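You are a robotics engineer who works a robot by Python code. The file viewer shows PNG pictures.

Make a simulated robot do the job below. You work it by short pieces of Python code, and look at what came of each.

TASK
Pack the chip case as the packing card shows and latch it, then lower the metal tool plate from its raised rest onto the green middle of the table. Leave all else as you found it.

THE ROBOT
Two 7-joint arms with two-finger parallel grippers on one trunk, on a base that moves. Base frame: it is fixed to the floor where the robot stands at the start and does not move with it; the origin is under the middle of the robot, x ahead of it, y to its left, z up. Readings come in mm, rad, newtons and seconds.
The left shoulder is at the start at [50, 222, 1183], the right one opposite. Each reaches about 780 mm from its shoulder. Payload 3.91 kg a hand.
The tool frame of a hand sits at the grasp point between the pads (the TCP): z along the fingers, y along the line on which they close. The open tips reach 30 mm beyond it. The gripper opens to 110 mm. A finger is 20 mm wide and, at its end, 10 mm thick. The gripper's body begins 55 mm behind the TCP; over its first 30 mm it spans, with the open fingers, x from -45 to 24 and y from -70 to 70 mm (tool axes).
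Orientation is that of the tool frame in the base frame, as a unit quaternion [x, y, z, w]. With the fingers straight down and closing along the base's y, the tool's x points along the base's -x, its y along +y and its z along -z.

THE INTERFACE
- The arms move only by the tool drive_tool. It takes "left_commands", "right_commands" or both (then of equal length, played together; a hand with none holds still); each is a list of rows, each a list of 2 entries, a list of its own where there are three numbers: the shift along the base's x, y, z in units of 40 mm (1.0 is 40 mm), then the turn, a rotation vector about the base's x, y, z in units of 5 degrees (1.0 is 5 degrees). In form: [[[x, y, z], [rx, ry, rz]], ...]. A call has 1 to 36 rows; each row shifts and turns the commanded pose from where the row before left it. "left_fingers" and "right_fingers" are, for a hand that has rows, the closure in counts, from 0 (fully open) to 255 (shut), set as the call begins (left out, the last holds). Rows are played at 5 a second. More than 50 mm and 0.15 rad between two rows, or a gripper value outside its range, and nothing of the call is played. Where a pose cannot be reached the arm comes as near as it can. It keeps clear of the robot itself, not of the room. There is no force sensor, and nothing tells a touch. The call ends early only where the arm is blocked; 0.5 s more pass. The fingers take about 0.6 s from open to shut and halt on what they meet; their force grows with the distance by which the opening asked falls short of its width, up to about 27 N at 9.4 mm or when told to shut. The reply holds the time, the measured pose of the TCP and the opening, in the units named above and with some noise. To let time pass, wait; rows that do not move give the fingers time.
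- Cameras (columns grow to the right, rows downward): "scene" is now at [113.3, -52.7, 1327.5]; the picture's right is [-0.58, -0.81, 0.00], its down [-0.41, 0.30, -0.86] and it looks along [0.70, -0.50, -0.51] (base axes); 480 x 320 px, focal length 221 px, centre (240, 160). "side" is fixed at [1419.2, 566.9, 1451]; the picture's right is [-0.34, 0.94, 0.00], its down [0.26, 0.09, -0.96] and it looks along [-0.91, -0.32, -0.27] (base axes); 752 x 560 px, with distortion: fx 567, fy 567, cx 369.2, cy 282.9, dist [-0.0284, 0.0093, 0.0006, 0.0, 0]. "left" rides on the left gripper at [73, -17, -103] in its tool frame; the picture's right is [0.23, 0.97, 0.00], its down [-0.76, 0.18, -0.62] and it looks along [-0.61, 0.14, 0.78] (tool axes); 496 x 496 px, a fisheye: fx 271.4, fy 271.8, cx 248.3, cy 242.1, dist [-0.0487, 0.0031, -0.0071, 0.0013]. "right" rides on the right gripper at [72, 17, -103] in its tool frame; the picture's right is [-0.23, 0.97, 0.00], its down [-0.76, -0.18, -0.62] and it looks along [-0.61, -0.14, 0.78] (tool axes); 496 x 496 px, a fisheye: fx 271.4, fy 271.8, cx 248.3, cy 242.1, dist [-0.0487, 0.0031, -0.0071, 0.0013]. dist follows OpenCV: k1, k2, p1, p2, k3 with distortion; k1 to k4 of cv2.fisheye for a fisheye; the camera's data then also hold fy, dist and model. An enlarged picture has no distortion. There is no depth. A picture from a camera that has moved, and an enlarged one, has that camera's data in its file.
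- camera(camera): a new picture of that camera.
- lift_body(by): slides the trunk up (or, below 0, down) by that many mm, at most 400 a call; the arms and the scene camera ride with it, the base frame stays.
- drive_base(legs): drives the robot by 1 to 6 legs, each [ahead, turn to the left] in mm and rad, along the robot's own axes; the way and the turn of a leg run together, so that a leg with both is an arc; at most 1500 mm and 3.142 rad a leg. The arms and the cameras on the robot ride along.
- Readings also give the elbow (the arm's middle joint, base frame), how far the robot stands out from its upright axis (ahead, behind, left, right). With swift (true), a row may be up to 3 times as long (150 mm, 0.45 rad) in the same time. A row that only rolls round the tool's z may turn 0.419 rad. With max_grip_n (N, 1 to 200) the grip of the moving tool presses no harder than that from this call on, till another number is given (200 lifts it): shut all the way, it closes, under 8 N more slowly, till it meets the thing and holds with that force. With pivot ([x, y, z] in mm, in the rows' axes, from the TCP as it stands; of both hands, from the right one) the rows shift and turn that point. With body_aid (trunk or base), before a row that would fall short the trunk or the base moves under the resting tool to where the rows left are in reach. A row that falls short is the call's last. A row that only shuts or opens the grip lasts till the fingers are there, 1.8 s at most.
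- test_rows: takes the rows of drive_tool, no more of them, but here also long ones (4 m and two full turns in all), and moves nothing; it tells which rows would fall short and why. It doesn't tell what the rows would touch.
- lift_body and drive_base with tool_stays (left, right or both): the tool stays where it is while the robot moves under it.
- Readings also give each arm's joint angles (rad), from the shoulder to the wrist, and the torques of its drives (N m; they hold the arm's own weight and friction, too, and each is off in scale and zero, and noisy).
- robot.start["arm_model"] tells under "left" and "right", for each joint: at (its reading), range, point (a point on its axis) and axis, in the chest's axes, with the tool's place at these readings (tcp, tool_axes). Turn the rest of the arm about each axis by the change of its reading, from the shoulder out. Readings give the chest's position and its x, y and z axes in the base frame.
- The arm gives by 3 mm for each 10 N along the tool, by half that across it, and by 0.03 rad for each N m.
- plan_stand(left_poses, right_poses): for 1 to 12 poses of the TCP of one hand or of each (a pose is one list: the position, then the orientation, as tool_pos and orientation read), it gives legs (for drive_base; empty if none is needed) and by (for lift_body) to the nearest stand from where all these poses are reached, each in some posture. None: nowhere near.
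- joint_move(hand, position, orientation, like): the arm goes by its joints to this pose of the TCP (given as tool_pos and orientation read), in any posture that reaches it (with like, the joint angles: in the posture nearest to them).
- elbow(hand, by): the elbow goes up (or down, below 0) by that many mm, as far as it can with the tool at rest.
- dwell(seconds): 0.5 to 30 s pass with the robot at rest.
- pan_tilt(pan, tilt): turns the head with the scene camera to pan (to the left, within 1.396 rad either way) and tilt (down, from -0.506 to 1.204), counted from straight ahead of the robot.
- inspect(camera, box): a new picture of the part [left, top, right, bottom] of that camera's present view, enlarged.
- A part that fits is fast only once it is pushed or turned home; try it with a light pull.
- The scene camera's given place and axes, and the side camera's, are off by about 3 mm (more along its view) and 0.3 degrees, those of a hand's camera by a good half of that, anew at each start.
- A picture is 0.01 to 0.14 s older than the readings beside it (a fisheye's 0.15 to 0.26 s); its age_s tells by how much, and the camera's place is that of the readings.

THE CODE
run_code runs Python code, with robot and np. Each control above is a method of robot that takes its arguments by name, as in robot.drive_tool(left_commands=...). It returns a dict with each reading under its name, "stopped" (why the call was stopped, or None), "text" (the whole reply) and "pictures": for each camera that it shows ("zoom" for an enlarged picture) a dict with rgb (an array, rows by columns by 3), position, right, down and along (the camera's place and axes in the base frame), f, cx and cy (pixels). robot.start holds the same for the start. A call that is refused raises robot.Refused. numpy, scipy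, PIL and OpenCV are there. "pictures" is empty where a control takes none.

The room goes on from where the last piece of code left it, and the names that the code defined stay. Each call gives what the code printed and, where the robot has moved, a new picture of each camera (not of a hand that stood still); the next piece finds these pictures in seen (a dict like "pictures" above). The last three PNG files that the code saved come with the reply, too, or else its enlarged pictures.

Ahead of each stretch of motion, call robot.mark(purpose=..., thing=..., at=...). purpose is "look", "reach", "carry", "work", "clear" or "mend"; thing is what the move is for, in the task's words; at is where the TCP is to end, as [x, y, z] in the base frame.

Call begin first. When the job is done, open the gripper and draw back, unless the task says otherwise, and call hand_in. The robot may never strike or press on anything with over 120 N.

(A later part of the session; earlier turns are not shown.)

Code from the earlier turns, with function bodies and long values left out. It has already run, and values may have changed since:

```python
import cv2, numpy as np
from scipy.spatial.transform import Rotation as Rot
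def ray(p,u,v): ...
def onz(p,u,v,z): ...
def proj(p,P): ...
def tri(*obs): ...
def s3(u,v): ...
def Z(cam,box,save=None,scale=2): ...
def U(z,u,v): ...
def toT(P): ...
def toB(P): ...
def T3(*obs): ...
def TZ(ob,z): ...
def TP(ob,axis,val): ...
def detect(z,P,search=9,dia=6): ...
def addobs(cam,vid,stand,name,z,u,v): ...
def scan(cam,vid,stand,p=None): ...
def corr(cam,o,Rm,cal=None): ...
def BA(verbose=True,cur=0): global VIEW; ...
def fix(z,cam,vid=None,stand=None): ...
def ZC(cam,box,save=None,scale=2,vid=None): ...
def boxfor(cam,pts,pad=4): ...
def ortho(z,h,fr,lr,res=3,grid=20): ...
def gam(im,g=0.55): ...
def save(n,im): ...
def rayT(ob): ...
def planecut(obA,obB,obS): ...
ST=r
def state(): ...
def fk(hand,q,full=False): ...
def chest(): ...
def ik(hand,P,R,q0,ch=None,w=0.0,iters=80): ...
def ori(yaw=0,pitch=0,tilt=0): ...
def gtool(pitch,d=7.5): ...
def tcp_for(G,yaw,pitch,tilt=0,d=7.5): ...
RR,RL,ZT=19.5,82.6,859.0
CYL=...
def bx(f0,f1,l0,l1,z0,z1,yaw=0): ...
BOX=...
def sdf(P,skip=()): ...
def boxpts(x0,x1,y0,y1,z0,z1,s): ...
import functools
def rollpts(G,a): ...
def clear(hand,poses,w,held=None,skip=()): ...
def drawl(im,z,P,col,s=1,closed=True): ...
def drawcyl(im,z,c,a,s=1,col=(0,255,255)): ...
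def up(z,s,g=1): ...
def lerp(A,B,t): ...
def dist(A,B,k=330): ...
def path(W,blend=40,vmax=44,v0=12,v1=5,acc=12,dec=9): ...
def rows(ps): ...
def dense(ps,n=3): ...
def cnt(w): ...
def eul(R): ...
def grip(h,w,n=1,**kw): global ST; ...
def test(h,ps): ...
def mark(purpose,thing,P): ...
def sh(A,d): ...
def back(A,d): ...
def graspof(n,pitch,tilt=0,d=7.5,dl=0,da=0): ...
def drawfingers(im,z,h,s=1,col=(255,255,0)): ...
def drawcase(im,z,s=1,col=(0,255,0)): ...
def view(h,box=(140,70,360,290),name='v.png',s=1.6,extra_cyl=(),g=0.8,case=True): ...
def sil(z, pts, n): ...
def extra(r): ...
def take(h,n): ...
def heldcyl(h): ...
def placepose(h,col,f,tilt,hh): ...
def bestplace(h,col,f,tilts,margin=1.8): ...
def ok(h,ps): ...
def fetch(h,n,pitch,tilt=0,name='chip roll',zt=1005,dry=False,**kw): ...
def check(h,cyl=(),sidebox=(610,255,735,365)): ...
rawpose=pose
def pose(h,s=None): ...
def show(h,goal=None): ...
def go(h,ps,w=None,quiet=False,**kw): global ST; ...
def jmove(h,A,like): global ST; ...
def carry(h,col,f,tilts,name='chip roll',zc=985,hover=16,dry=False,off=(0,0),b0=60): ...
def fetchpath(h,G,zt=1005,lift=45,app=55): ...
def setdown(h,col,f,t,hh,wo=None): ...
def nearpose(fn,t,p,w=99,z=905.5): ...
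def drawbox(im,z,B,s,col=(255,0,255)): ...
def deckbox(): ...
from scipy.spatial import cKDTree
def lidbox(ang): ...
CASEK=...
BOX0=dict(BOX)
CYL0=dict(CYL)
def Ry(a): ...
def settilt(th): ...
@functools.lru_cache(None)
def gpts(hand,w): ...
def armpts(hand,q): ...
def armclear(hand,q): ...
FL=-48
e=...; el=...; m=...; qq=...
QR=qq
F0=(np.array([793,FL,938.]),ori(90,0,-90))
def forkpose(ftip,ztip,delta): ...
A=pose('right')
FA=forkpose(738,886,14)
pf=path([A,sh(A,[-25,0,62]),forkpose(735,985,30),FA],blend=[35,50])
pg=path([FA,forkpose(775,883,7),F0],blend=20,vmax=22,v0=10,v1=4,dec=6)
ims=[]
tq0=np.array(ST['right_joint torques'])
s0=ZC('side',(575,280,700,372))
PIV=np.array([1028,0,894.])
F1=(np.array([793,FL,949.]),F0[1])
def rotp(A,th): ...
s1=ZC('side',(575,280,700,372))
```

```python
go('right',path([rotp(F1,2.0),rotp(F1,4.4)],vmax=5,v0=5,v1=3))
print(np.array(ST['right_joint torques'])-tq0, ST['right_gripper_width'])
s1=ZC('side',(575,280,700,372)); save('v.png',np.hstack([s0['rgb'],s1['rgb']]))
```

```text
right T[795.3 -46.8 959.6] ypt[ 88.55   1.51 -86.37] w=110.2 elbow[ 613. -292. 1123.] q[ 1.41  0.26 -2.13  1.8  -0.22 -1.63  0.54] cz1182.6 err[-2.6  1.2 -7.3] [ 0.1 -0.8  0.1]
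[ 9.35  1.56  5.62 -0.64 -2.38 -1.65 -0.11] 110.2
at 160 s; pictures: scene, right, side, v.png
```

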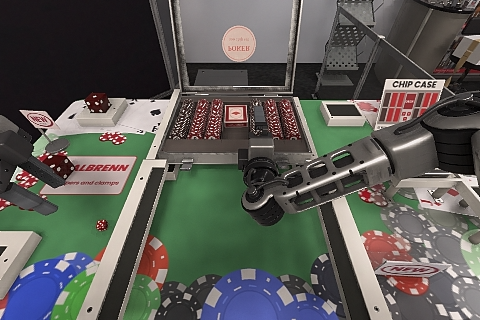

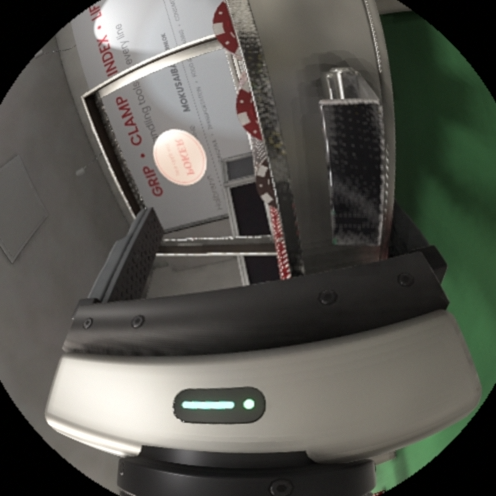

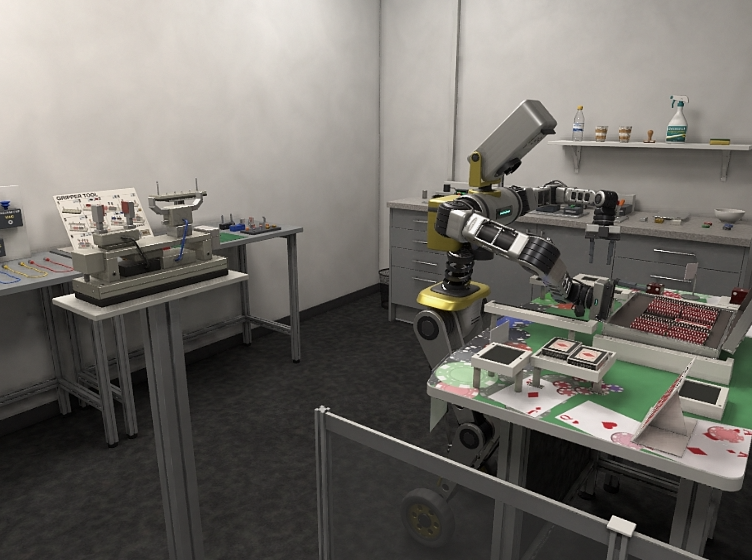

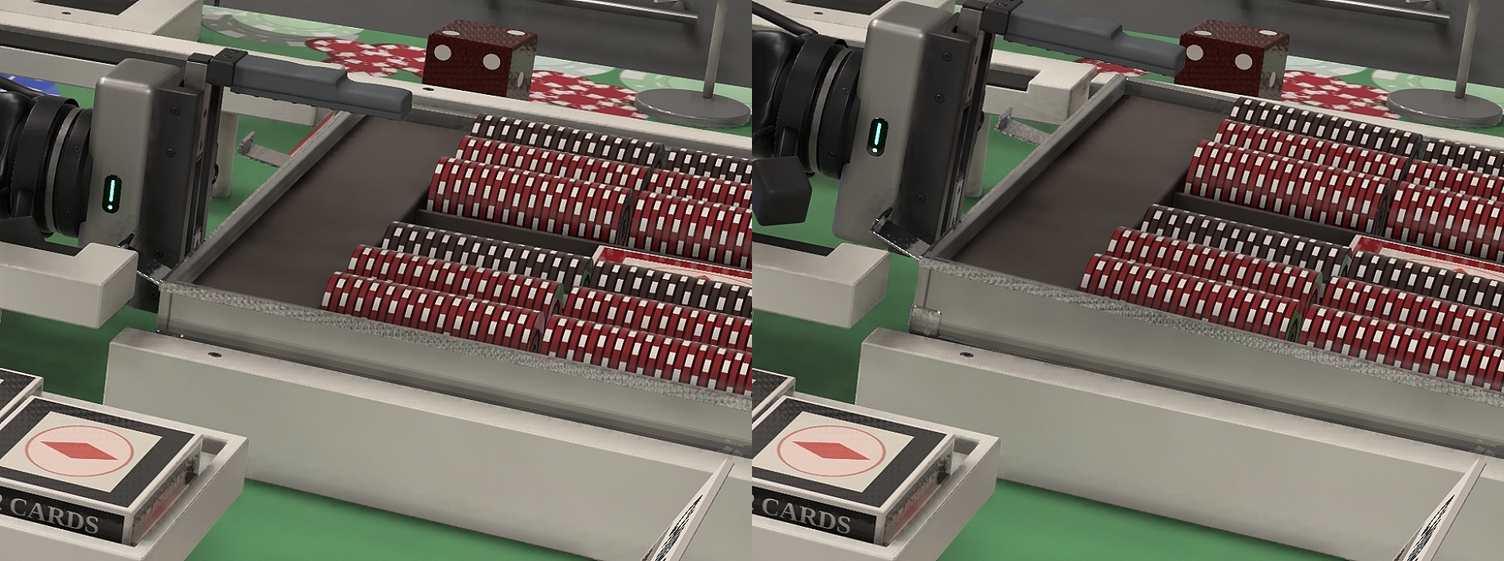

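```python
def arc(t0,t1,vmax=16): 
    n=max(2,int(abs(t1-t0)/1.5)); return path([rotp(F1,t) for t in np.linspace(t0,t1,n+1)],blend=1,vmax=vmax,v0=6,v1=4,acc=5,dec=5)
go('right',arc(4.4,19.5))
print(np.array(ST['right_joint torques']), ST['right_gripper_width'])
def tiltview(th,name='v.png'):
    settilt(th); z=ZC('side',(570,225,752,385)); im=up(z,1.4)
    for k in ('wallR','lid'): drawbox(im,z,BOX[k],1.4)
    save(name,im)
tiltview(17.8)
```

```text
right T[ 821.   -47.2 1018.6] ypt[ 91.03  -0.85 -71.02] w=110.2 elbow[ 611. -315. 1180.] q[ 1.59  0.35 -1.94  1.87  0.21 -1.42  0.32] cz1182.8 err[-3.8  0.8 -5.7] [-0.3 -0.5  0.2]
[20.87  1.83  9.73 -1.76 -2.97 -1.11 -0.21] 110.2
at 162 s; pictures: scene, right, side, v.png
```

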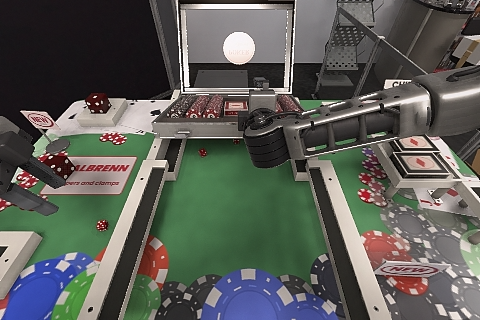

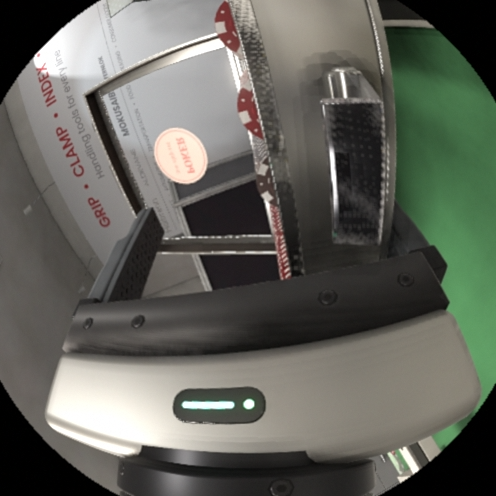

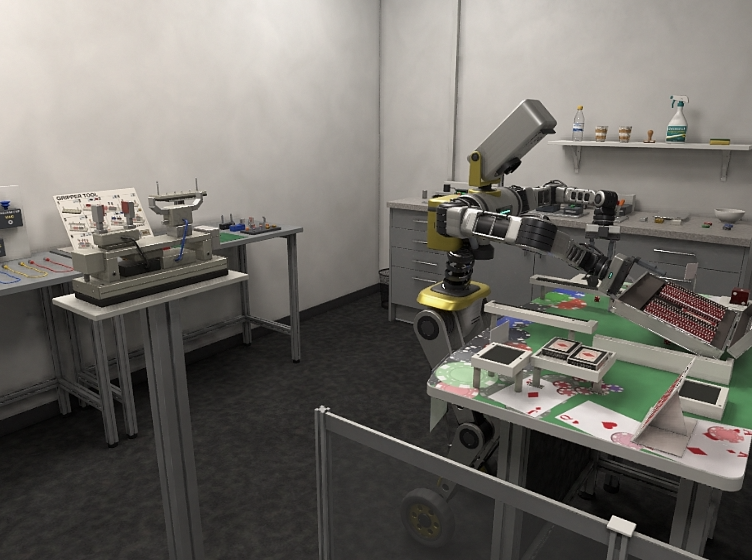

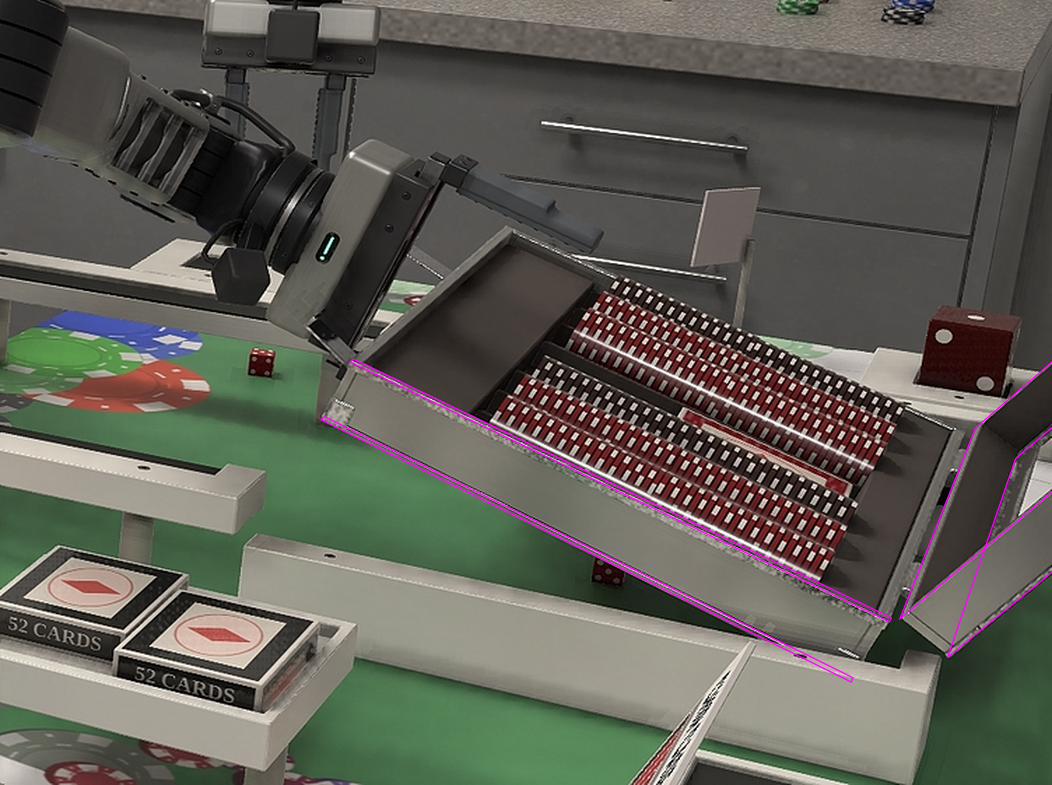

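```python
go('right',arc(19.5,34.4))
print(np.array(ST['right_joint torques']), ST['right_gripper_width'])
tiltview(33,'v.png')
t1=ZC('scene',(180,120,260,173),'t1.png',2); t2=ZC('side',(600,295,725,375),'t2.png',2)
```

```text
right T[ 861.1  -47.3 1069.4] ypt[ 90.4   -0.17 -56.25] w=110.1 elbow[ 608. -317. 1219.] q[ 1.72  0.36 -1.78  1.68  0.69 -1.26 -0.01] cz1184.5 err[-4.1  0.7 -2.7] [-0.1 -0.7  0.3]
[19.36  2.44  8.15 -3.7  -2.52 -0.08 -0.22] 110.1
at 164 s; pictures: scene, right, side, v.png, t1.png, t2.png
```

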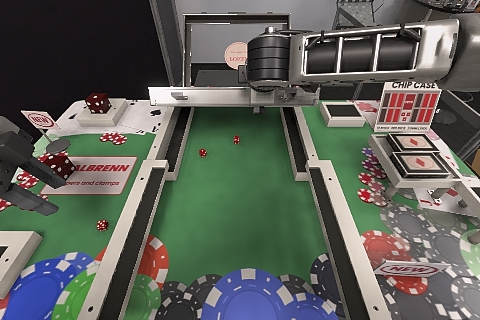

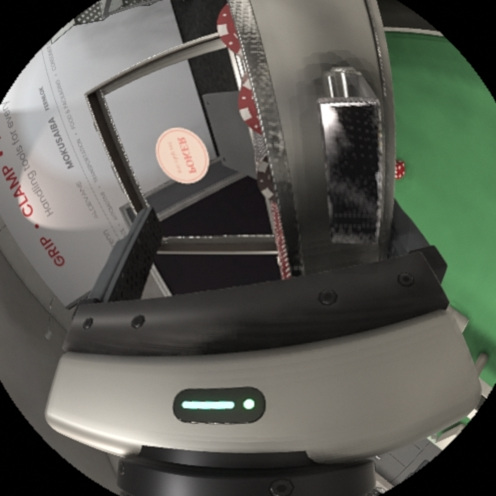

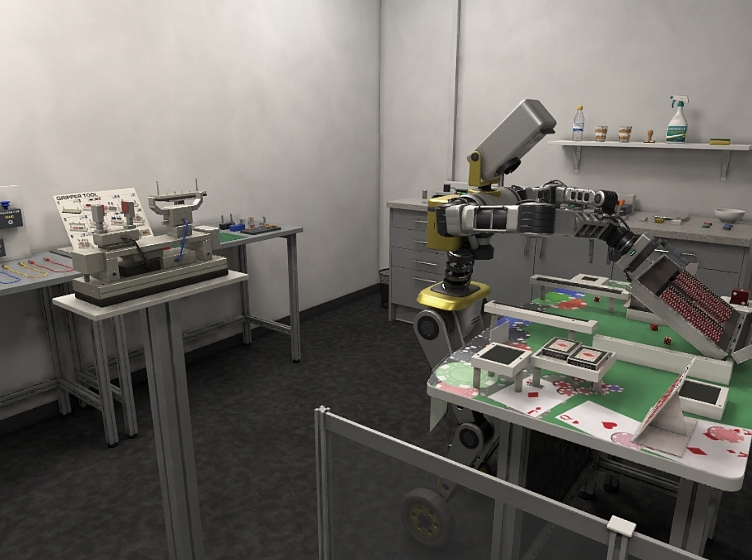

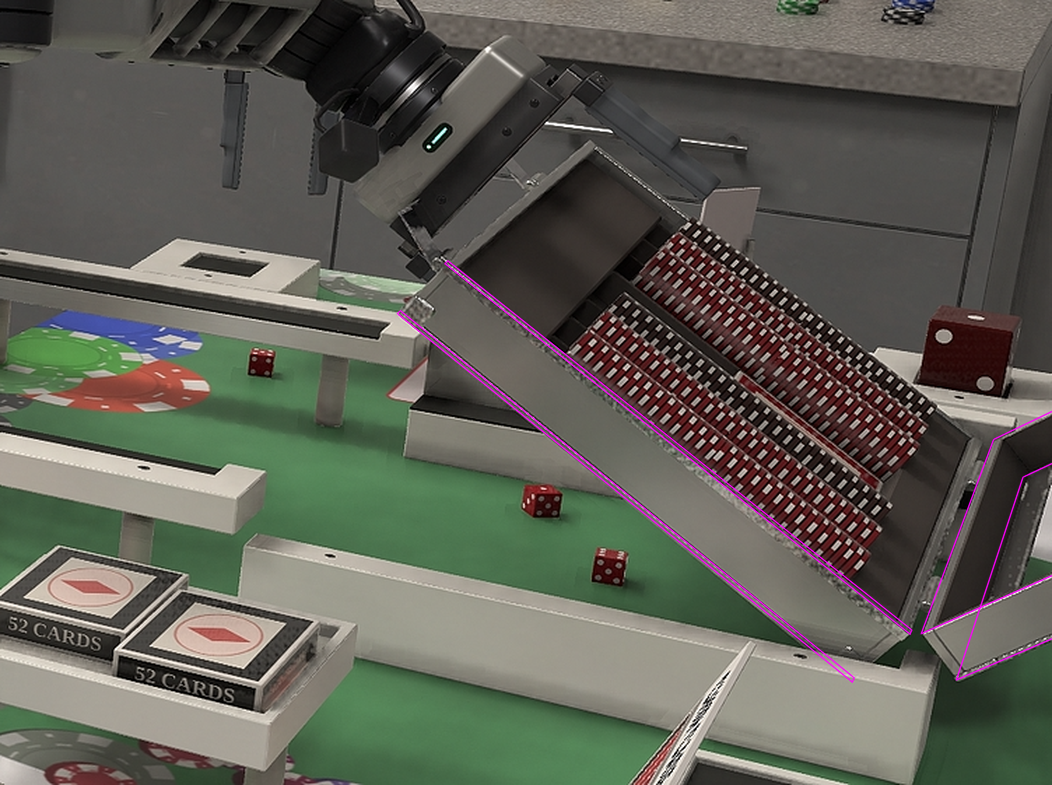

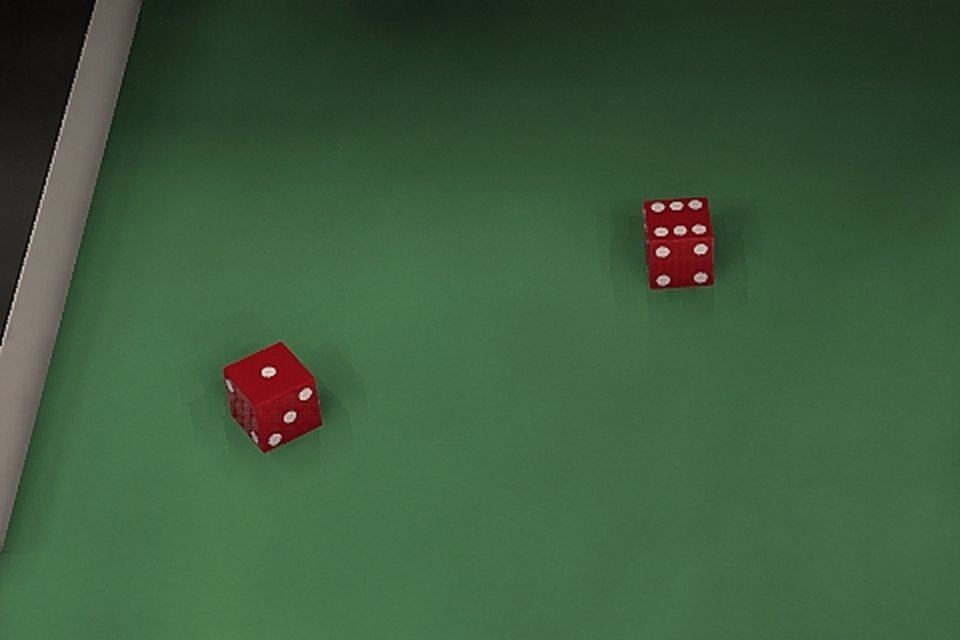

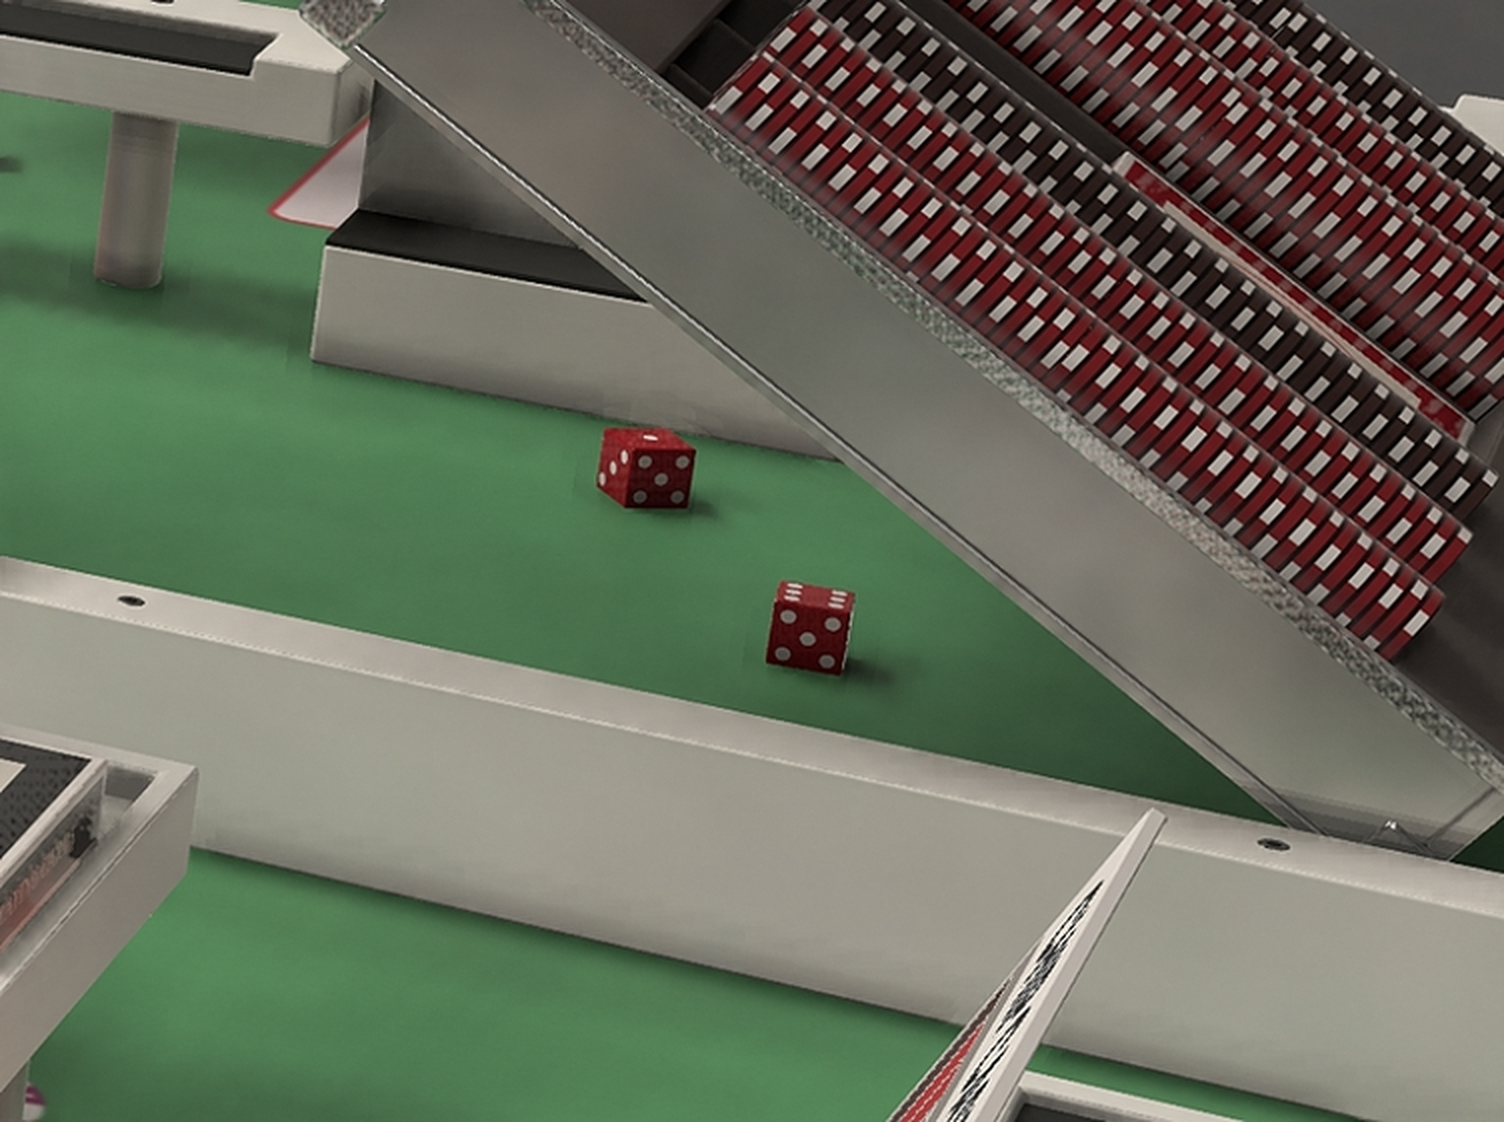

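```python
print(T3(U(t1,268,372),U(t2,651,437)),T3(U(t1,678,218),U(t2,815,595)))
for nm,cs in (('d2',[(282,342),(316,379),(256,404),(223,368)]),('d3',[(644,200),(709,197),(713,237),(648,240)])):
    C=np.array([TZ(U(t1,*c),875.3) for c in cs])[:,:2]; e=np.roll(C,-1,0)-C; print(nm,C.mean(0),np.linalg.norm(e,axis=1),(np.degrees(np.arctan2(e[:,1],e[:,0]))+45)%90-45)
def rtree():
    P,R=rawpose('right'); return cKDTree(gpts('right',110)@R.T+P), armpts('right',np.array(ST['right_joint angles']))
def lcheck(ps,w,skip=()):
    tree,ra=rtree(); D=dense(ps,2); qq=np.array(ST['left_joint angles']); dr=da=mm=ac=1e9
    for P_,R_ in D:
        pts=gpts('left',w)@R_.T+P_; dr=min(dr,tree.query(pts)[0].min())
        qq,e,el,m=ik('left',P_,R_,qq); mm=min(mm,m); la=armpts('left',qq)
        da=min(da,min(np.linalg.norm(p-p2)-r-r2 for p,r in la for p2,r2 in ra),min(tree.query(p)[0]-r for p,r in la))
    print('rows',len(ps)-1,'room',clear('left',D,w,skip=skip),'right hand',round(dr),'arms',round(da),'joint margin',round(mm,2),'q',qq.round(2),'arm-room',armclear('left',qq))
D3=np.array([897,2,867.2]); G3=tcp_for(D3,-4,50,0,4.5)
A=pose('left'); PRE=sh(G3,[-42,3,16])
pl=path([A,(np.array([640,150,1030.]),ori(-35,32)),sh(G3,[-150,25,60]),PRE],blend=[70,60])
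lcheck(pl,36); lcheck(path([PRE,sh(G3,[-10,1,8]),G3],blend=10),36); ok('left',pl+[G3]); save('nil.png',np.zeros((8,8,3),np.uint8))
```

```text
(array([837.1,  97.1, 874.7]), [0.3, 0.3]) (array([891.6,   2.9, 874.8]), [0.1, 0.1])
d2 [835.775  96.45 ] [15.42  15.339 14.901 15.451] [37.093 32.758 37.639 34.719]
d3 [890.8     2.725] [16.145 15.04  15.846 15.065] [4.263 4.194 4.343 5.332]
rows 17 room ((19.7, 'table'), 34) right hand 31 arms 31 joint margin 0.07 q [ 1.38  0.28 -1.84  1.55  0.44 -1.12  1.63] arm-room (64.8, 'latchL')
rows 4 room ((3.7, 'table'), 8) right hand 19 arms 21 joint margin 0.61 q [ 1.28  0.21 -1.73  1.31  0.43 -1.01  1.48] arm-room (33.900000000000006, 'wallF')
at 164 s; pictures: scene, side, nil.png
```

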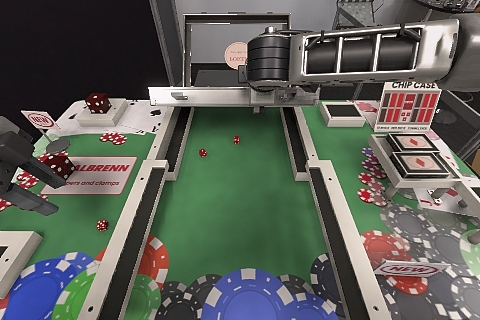

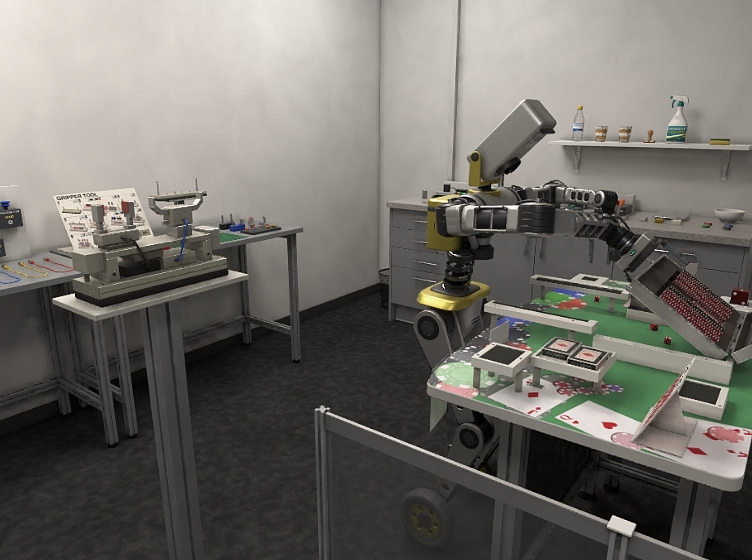

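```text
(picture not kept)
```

```python
D3=np.array([891.3,2.8,867.2]); D2=np.array([836.5,96.8,867.2]); G3=tcp_for(D3,-5,50,0,4.3); PRE=sh(G3,[-38,3,15])
pl=path([pose('left'),(np.array([655,150,1025.]),ori(-35,30)),sh(G3,[-145,25,60]),PRE],blend=[70,60]); ok('left',pl+[G3])
mark('reach','small die under the case',G3[0]); go('left',pl,36); show('right')
def diebox(c,yaw): return (np.array(c,float),np.array([8,8,8.]),Rot.from_euler('z',yaw,degrees=True).as_matrix())
def dieview(boxes,sidebox=(570,260,695,370),lbox=(140,70,360,290)):
    ims=[]
    for cam,box,s in (('side',sidebox,1.0),('left',lbox,1.13)):
        z=ZC(cam,box); im=up(z,s,0.7); drawfingers(im,z,'left',s)
        for B in boxes: drawbox(im,z,B,s,(0,255,255))
        ims.append(im[:560])
    save('v.png',np.hstack(ims))
dieview([diebox(D3,4.5),diebox(D2,35.5)])
```

```text
left T[840.    5.7 902.3] ypt[-5.05 49.75  0.28] w=35.3 elbow[ 608.  279. 1127.] q[ 1.41  0.28 -1.88  1.55  0.47 -1.09  1.64] cz1181.0 err[ 2.4 -1.5 -2.5] [ 0.3  0.2 -0. ]
right T[ 861.7  -48.  1069.5] ypt[ 90.48  -0.52 -55.92] w=110.1 elbow[ 610. -315. 1224.] q[ 1.73  0.35 -1.78  1.67  0.71 -1.25 -0.01] cz1181.0
at 168 s; pictures: scene, left, side, v.png
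```

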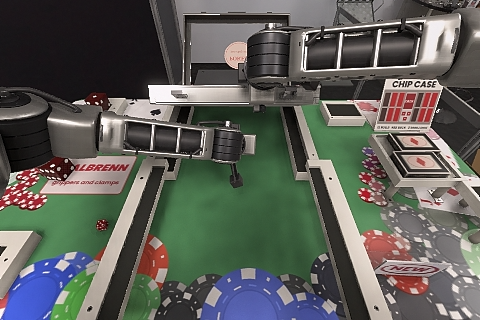

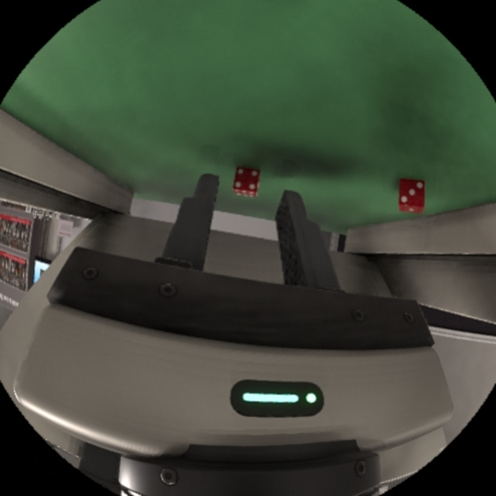

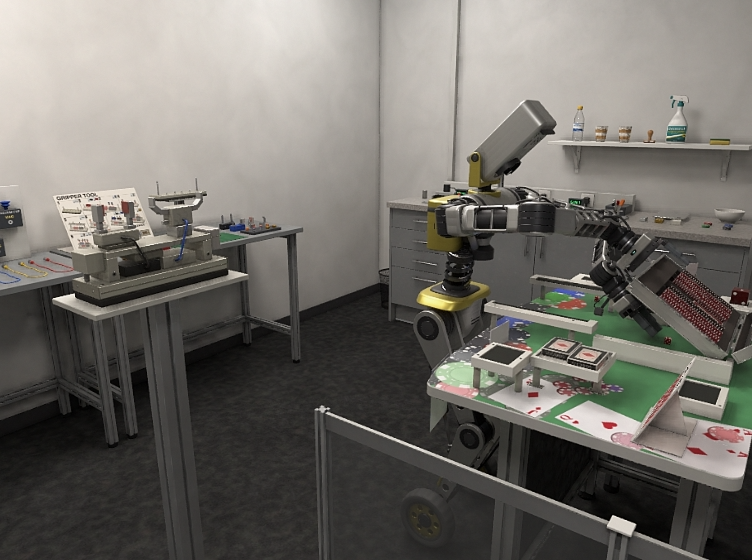

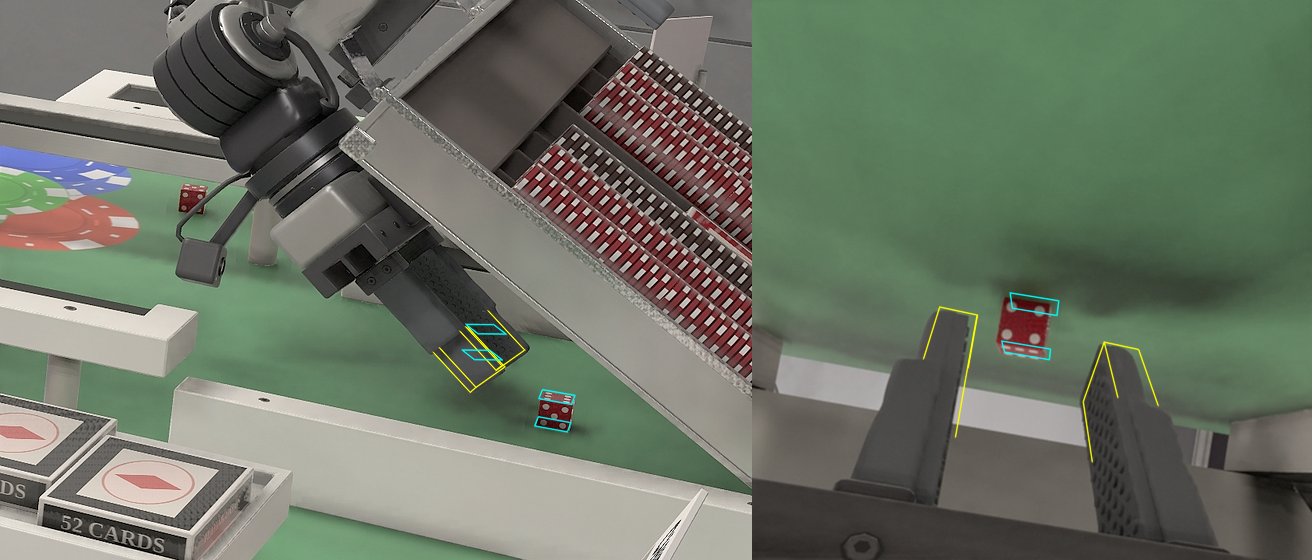

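```python
G3=tcp_for(D3+[0,-0.8,0],-5,50,0,4.3)
go('left',path([pose('left'),sh(G3,[-10,1,7]),G3],blend=10,vmax=16,v0=10,v1=3,dec=5)); grip('left',0,max_grip_n=12)
assert 13<ST['left_gripper_width']<18
P,R=pose('left'); dg=R.T@(D3-P); dg[1]=0; print(dg)
S3=np.array([705,62,867.6]); R_=ori(0,50); PS=(S3-R_@dg,R_)
ps=path([(P,R),sh((P,R),[-22,2,20]),sh(PS,[22,-6,24]),PS],blend=[14,22],v0=10,v1=3,dec=7); lcheck(ps,16); ok('left',ps)
mark('carry','small die out from under the case',PS[0]); go('left',ps)
dieview([diebox(S3,0),diebox(D2,35.5)],(545,255,670,365))
```

```text
left T[875.3   4.8 890.8] ypt[-5.05 49.75  0.28] w=35.3 elbow[ 612.  254. 1122.] q[ 1.38  0.21 -1.88  1.35  0.49 -0.97  1.57] cz1185.7 err[-0.3  1.5  1. ] [ 0.3  0.2 -0. ]
left width 15.3
[ 7.278  0.    26.965]
rows 10 room ((4.1, 'table'), 0) right hand 24 arms 25 joint margin 0.38 q [ 1.32  0.47 -1.99  2.13  0.23 -1.53  1.95] arm-room (65.5, 'railL')
left T[690.2  62.3 889.8] ypt[-0.18 50.29  0.1 ] w=15.3 elbow[ 586.  329. 1112.] q[ 1.33  0.47 -2.    2.14  0.23 -1.53  1.95] cz1183.2 err[ 1.1  0.3 -0.7] [ 0.1 -0.3 -0.2]
at 173 s; pictures: scene, left, side, v.png
```

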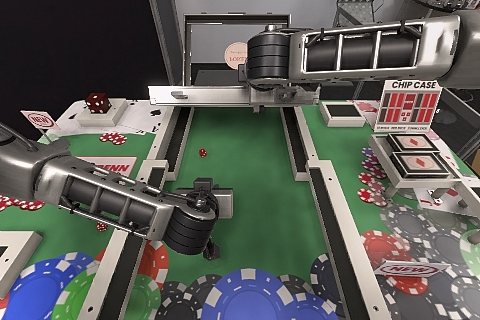

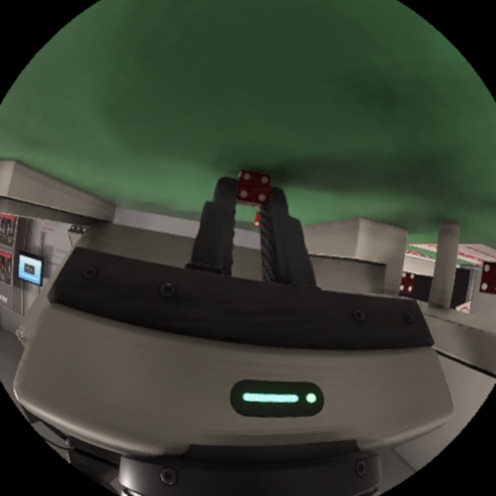

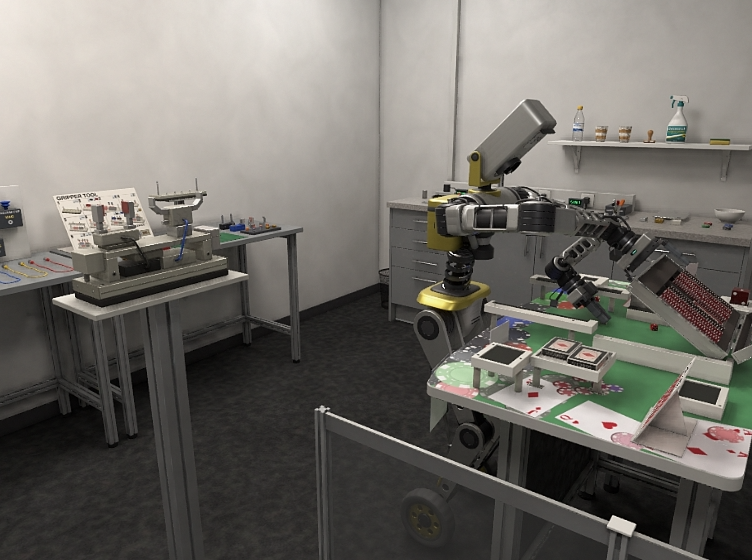

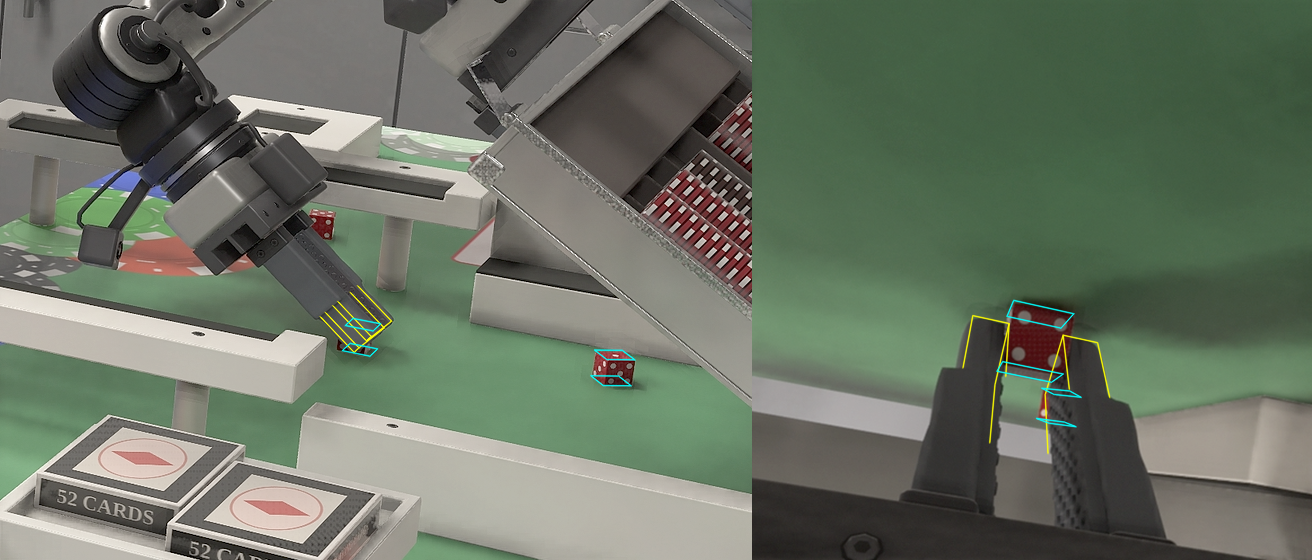

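```python
grip('left',38)
BOX['d3']=diebox([704,62,867],0)
G2=tcp_for(D2+[0,-0.5,0],28,49,0,4.3); A=pose('left'); u2=np.array([np.cos(np.radians(28)),np.sin(np.radians(28)),0])
ps=path([A,sh(A,[0,0,30]),sh(G2,-28*u2+[0,0,30]),G2],blend=[18,22],v0=12,v1=3,dec=6); lcheck(ps,38); ok('left',ps)
print(clear('left',dense(ps),38,skip=('table',)))
```

```text
left width 38.4
rows 10 room ((3.9, 'table'), 20) right hand 35 arms 35 joint margin 0.35 q [ 1.32  0.29 -1.81  1.52  0.51 -1.52  1.94] arm-room (68.1, 'latchL')
((10.9, 'd3'), 0)
at 174 s; pictures: scene, left, side
```

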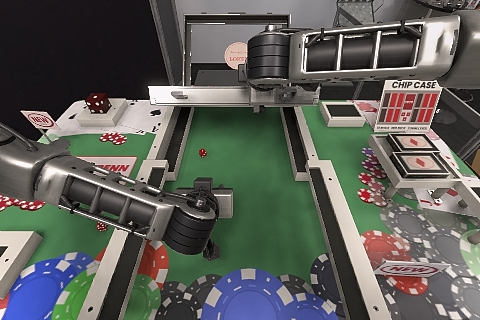

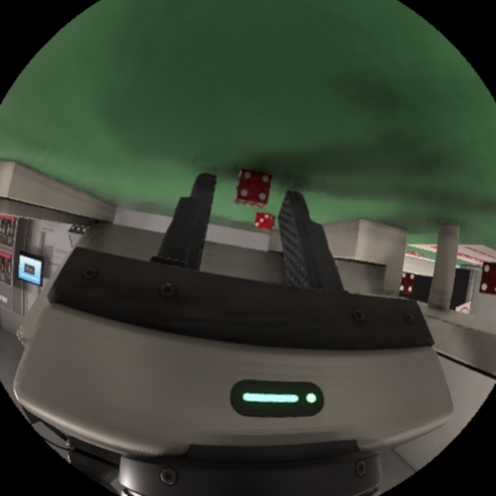

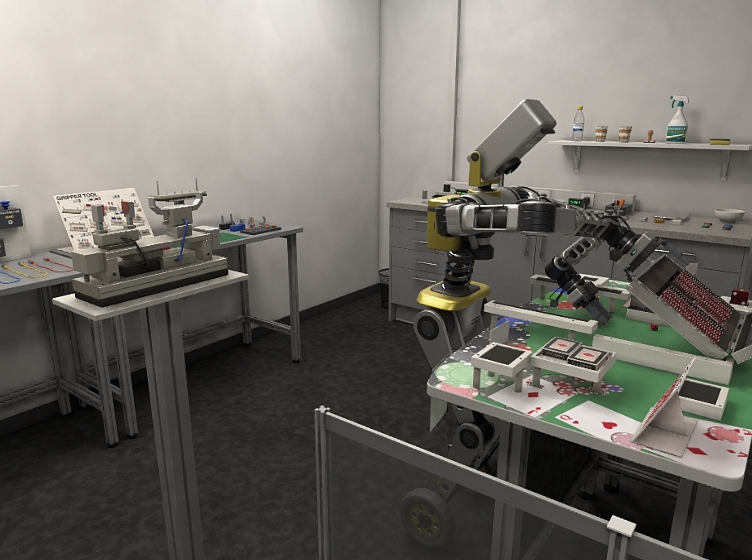

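```python
mark('reach','second small die under the case',G2[0]); go('left',ps); grip('left',0)
assert 13<ST['left_gripper_width']<18
P,R=pose('left'); dg=R.T@(D2-P); dg[1]=0; dR=R.T@Rot.from_euler('z',eul(R)[0],degrees=True).as_matrix(); print(dg)
WT=(np.array([660,165,1000.]),ori(-18,30))
ps=path([(P,R),sh((P,R),-35*u2+[0,0,32]),(np.array([700,75,965.]),ori(8,42)),WT],blend=[20,45]); lcheck(ps,16); ok('left',ps)
for th in (0,8,16,24,33): settilt(th); print(th,clear('left',[WT],16),end=' ')
mark('carry','second small die out from under the case',WT[0]); go('left',ps)
```

```text
left T[820.8  88.9 888.9] ypt[27.93 49.09  0.04] w=38.4 elbow[ 598.  278. 1102.] q[ 1.31  0.29 -1.8   1.53  0.49 -1.53  1.94] cz1183.1 err[-2.  -0.1 -1.2] [ 0.1 -0.1 -0.1]
left width 15.2
[ 6.225  0.    27.241]
rows 12 room ((3.5, 'table'), 0) right hand 33 arms 36 joint margin 0.1 q [ 1.61  1.09 -1.69  2.41  1.05 -1.23  1.09] arm-room (187.3, 'railL')
0 ((29.7, 'railL'), 0) 8 ((29.7, 'railL'), 0) 16 ((29.7, 'railL'), 0) 24 ((29.7, 'railL'), 0) 33 ((29.7, 'railL'), 0) left T[ 660.8  165.  1000.4] ypt[-17.76  29.9    0.09] w=15.2 elbow[ 477.  466. 1188.] q[ 1.6   1.09 -1.69  2.4   1.04 -1.23  1.1 ] cz1185.3 err[ 0.8 -0.   0.4] [0.1 0.1 0.2]
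at 181 s; pictures: scene, left, side
```

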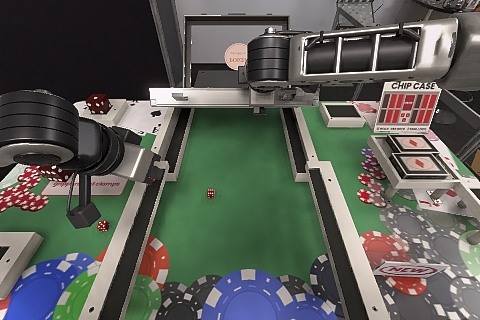

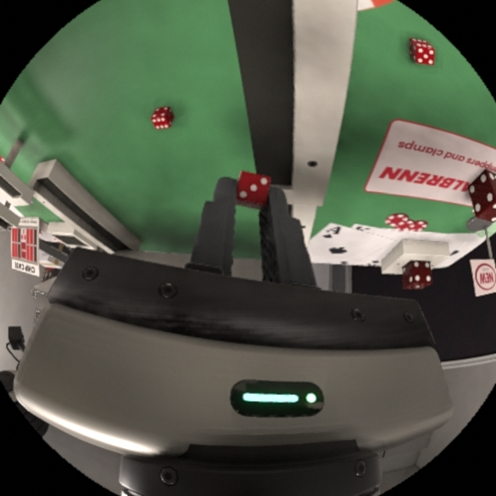

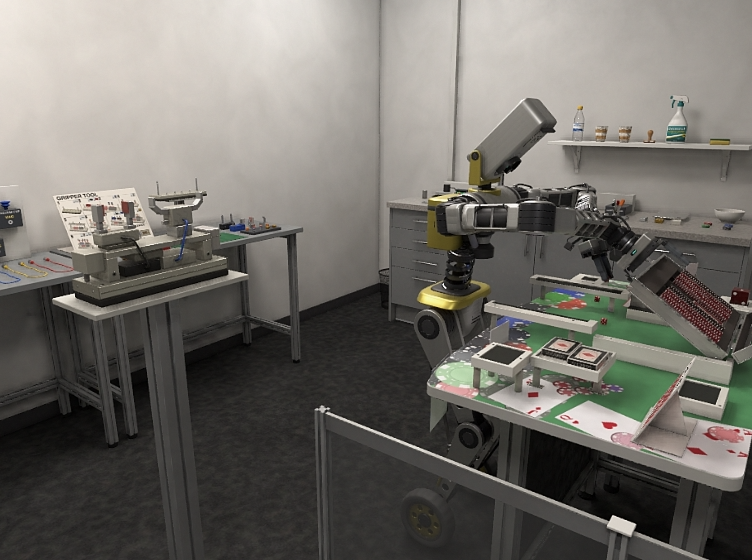

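```python
mark('work','lower the chip case back onto its supports',F0[0])
ps=path([rotp(F1,t) for t in np.linspace(34.4,0,24)]+[sh(F0,[0,0,-1])],blend=1,vmax=18,v0=6,v1=3,acc=5,dec=1.6)
go('right',ps); print(len(ps),np.array(ST['right_joint torques'])-tq0)
settilt(0)
ims=[]
for cam,box,s in (('side',(590,265,752,385),1.0),('scene',(150,85,320,190),1.75)):
    z=ZC(cam,box); im=up(z,s,0.7); drawcase(im,z,s); drawbox(im,z,BOX['wallR'],s); drawbox(im,z,BOX['lid'],s); ims.append(im[:560])
save('v.png',np.hstack(ims))
```

```text
right T[792.9 -49.  937.3] ypt[-171.13  -98.78  -89.84] w=110.1 elbow[ 609. -281. 1110.] q[ 1.34  0.23 -2.19  1.71 -0.32 -1.66  0.61] cz1185.3 err[-0.1 -1.   0.3] [-0.2 -0.   0.1]
19 [-0.78  0.55 -0.09 -0.07 -0.1   0.17  0.05]
at 185 s; pictures: scene, right, side, v.png
```

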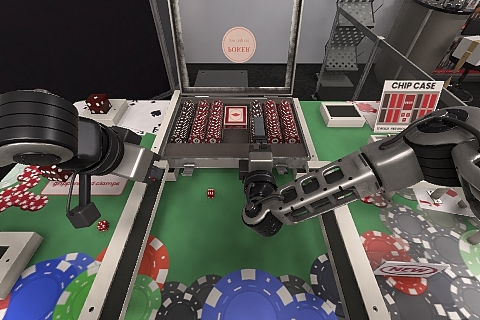

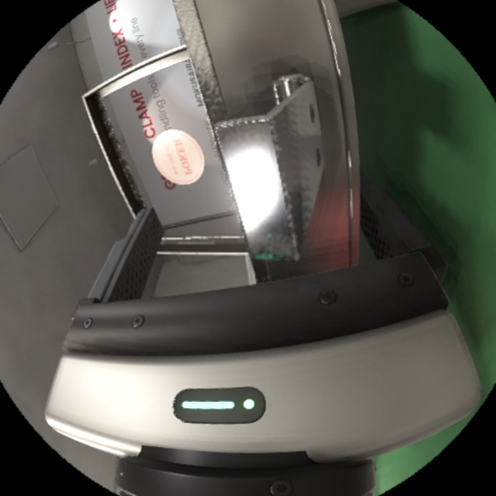

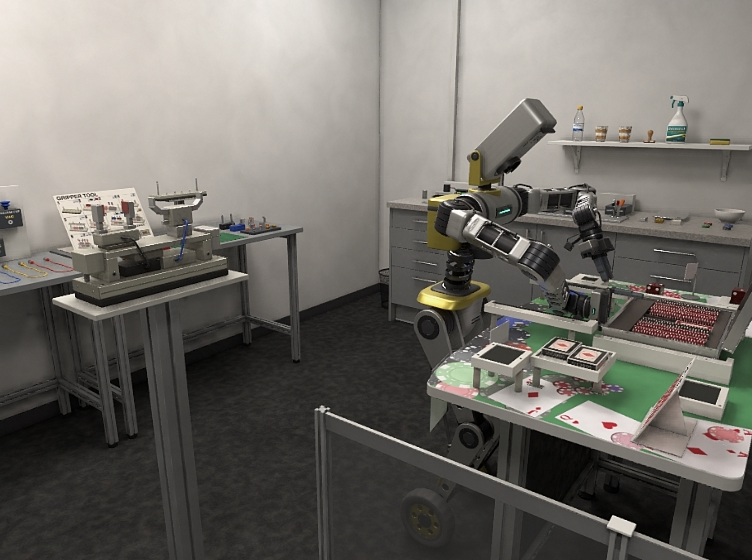

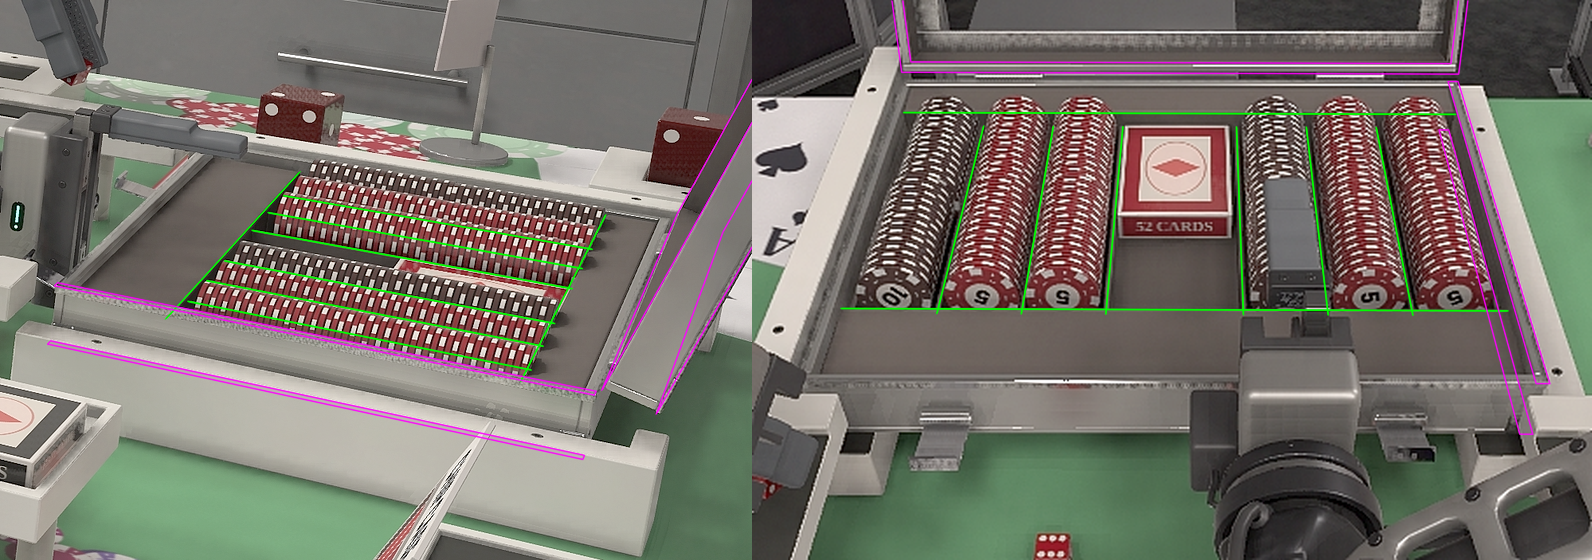

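```python
HNG=np.array([1029,0,934.])
def lidpt(ang,u,v,l): return HNG+Ry(ang)@np.array([-u,0,v])+[0,l,0]
LA=105.3
PIN=(lidpt(LA,190,-15,-172),ori(0,180-LA)); PW=back(PIN,55)
A=pose('right')
ps=path([A,forkpose(775,882,7),forkpose(735,886,14),forkpose(728,985,28),(np.array([880,-165,1120.]),ori(10,68,-15)),PW],blend=[15,14,50,70],v0=12,acc=10)
print(len(ps),clear('right',dense(ps),110)); ok('right',ps+[PIN])
P_,R_=pose('left'); tl=cKDTree(gpts('left',16)@R_.T+P_); print(min(tl.query(gpts('right',110)@R.T+P)[0].min() for P,R in ps))
mark('reach','lid of the chip case',PW[0]); go('right',ps)
w1=ZC('right',(140,90,360,300),'w1.png',2)
```

```text
21 ((8.1, 'table'), 0)
103.68838928404767
right T[1010.7 -172.  1134.3] ypt[ 0.09 74.84  0.33] w=110.1 elbow[ 599. -343. 1140.] q[ 1.38  0.44 -1.23  1.2   0.29 -0.83  1.06] cz1185.0 err[-0.9 -0.  -1.4] [ 0.3 -0.1  0.1]
at 189 s; pictures: scene, right, side, w1.png
```

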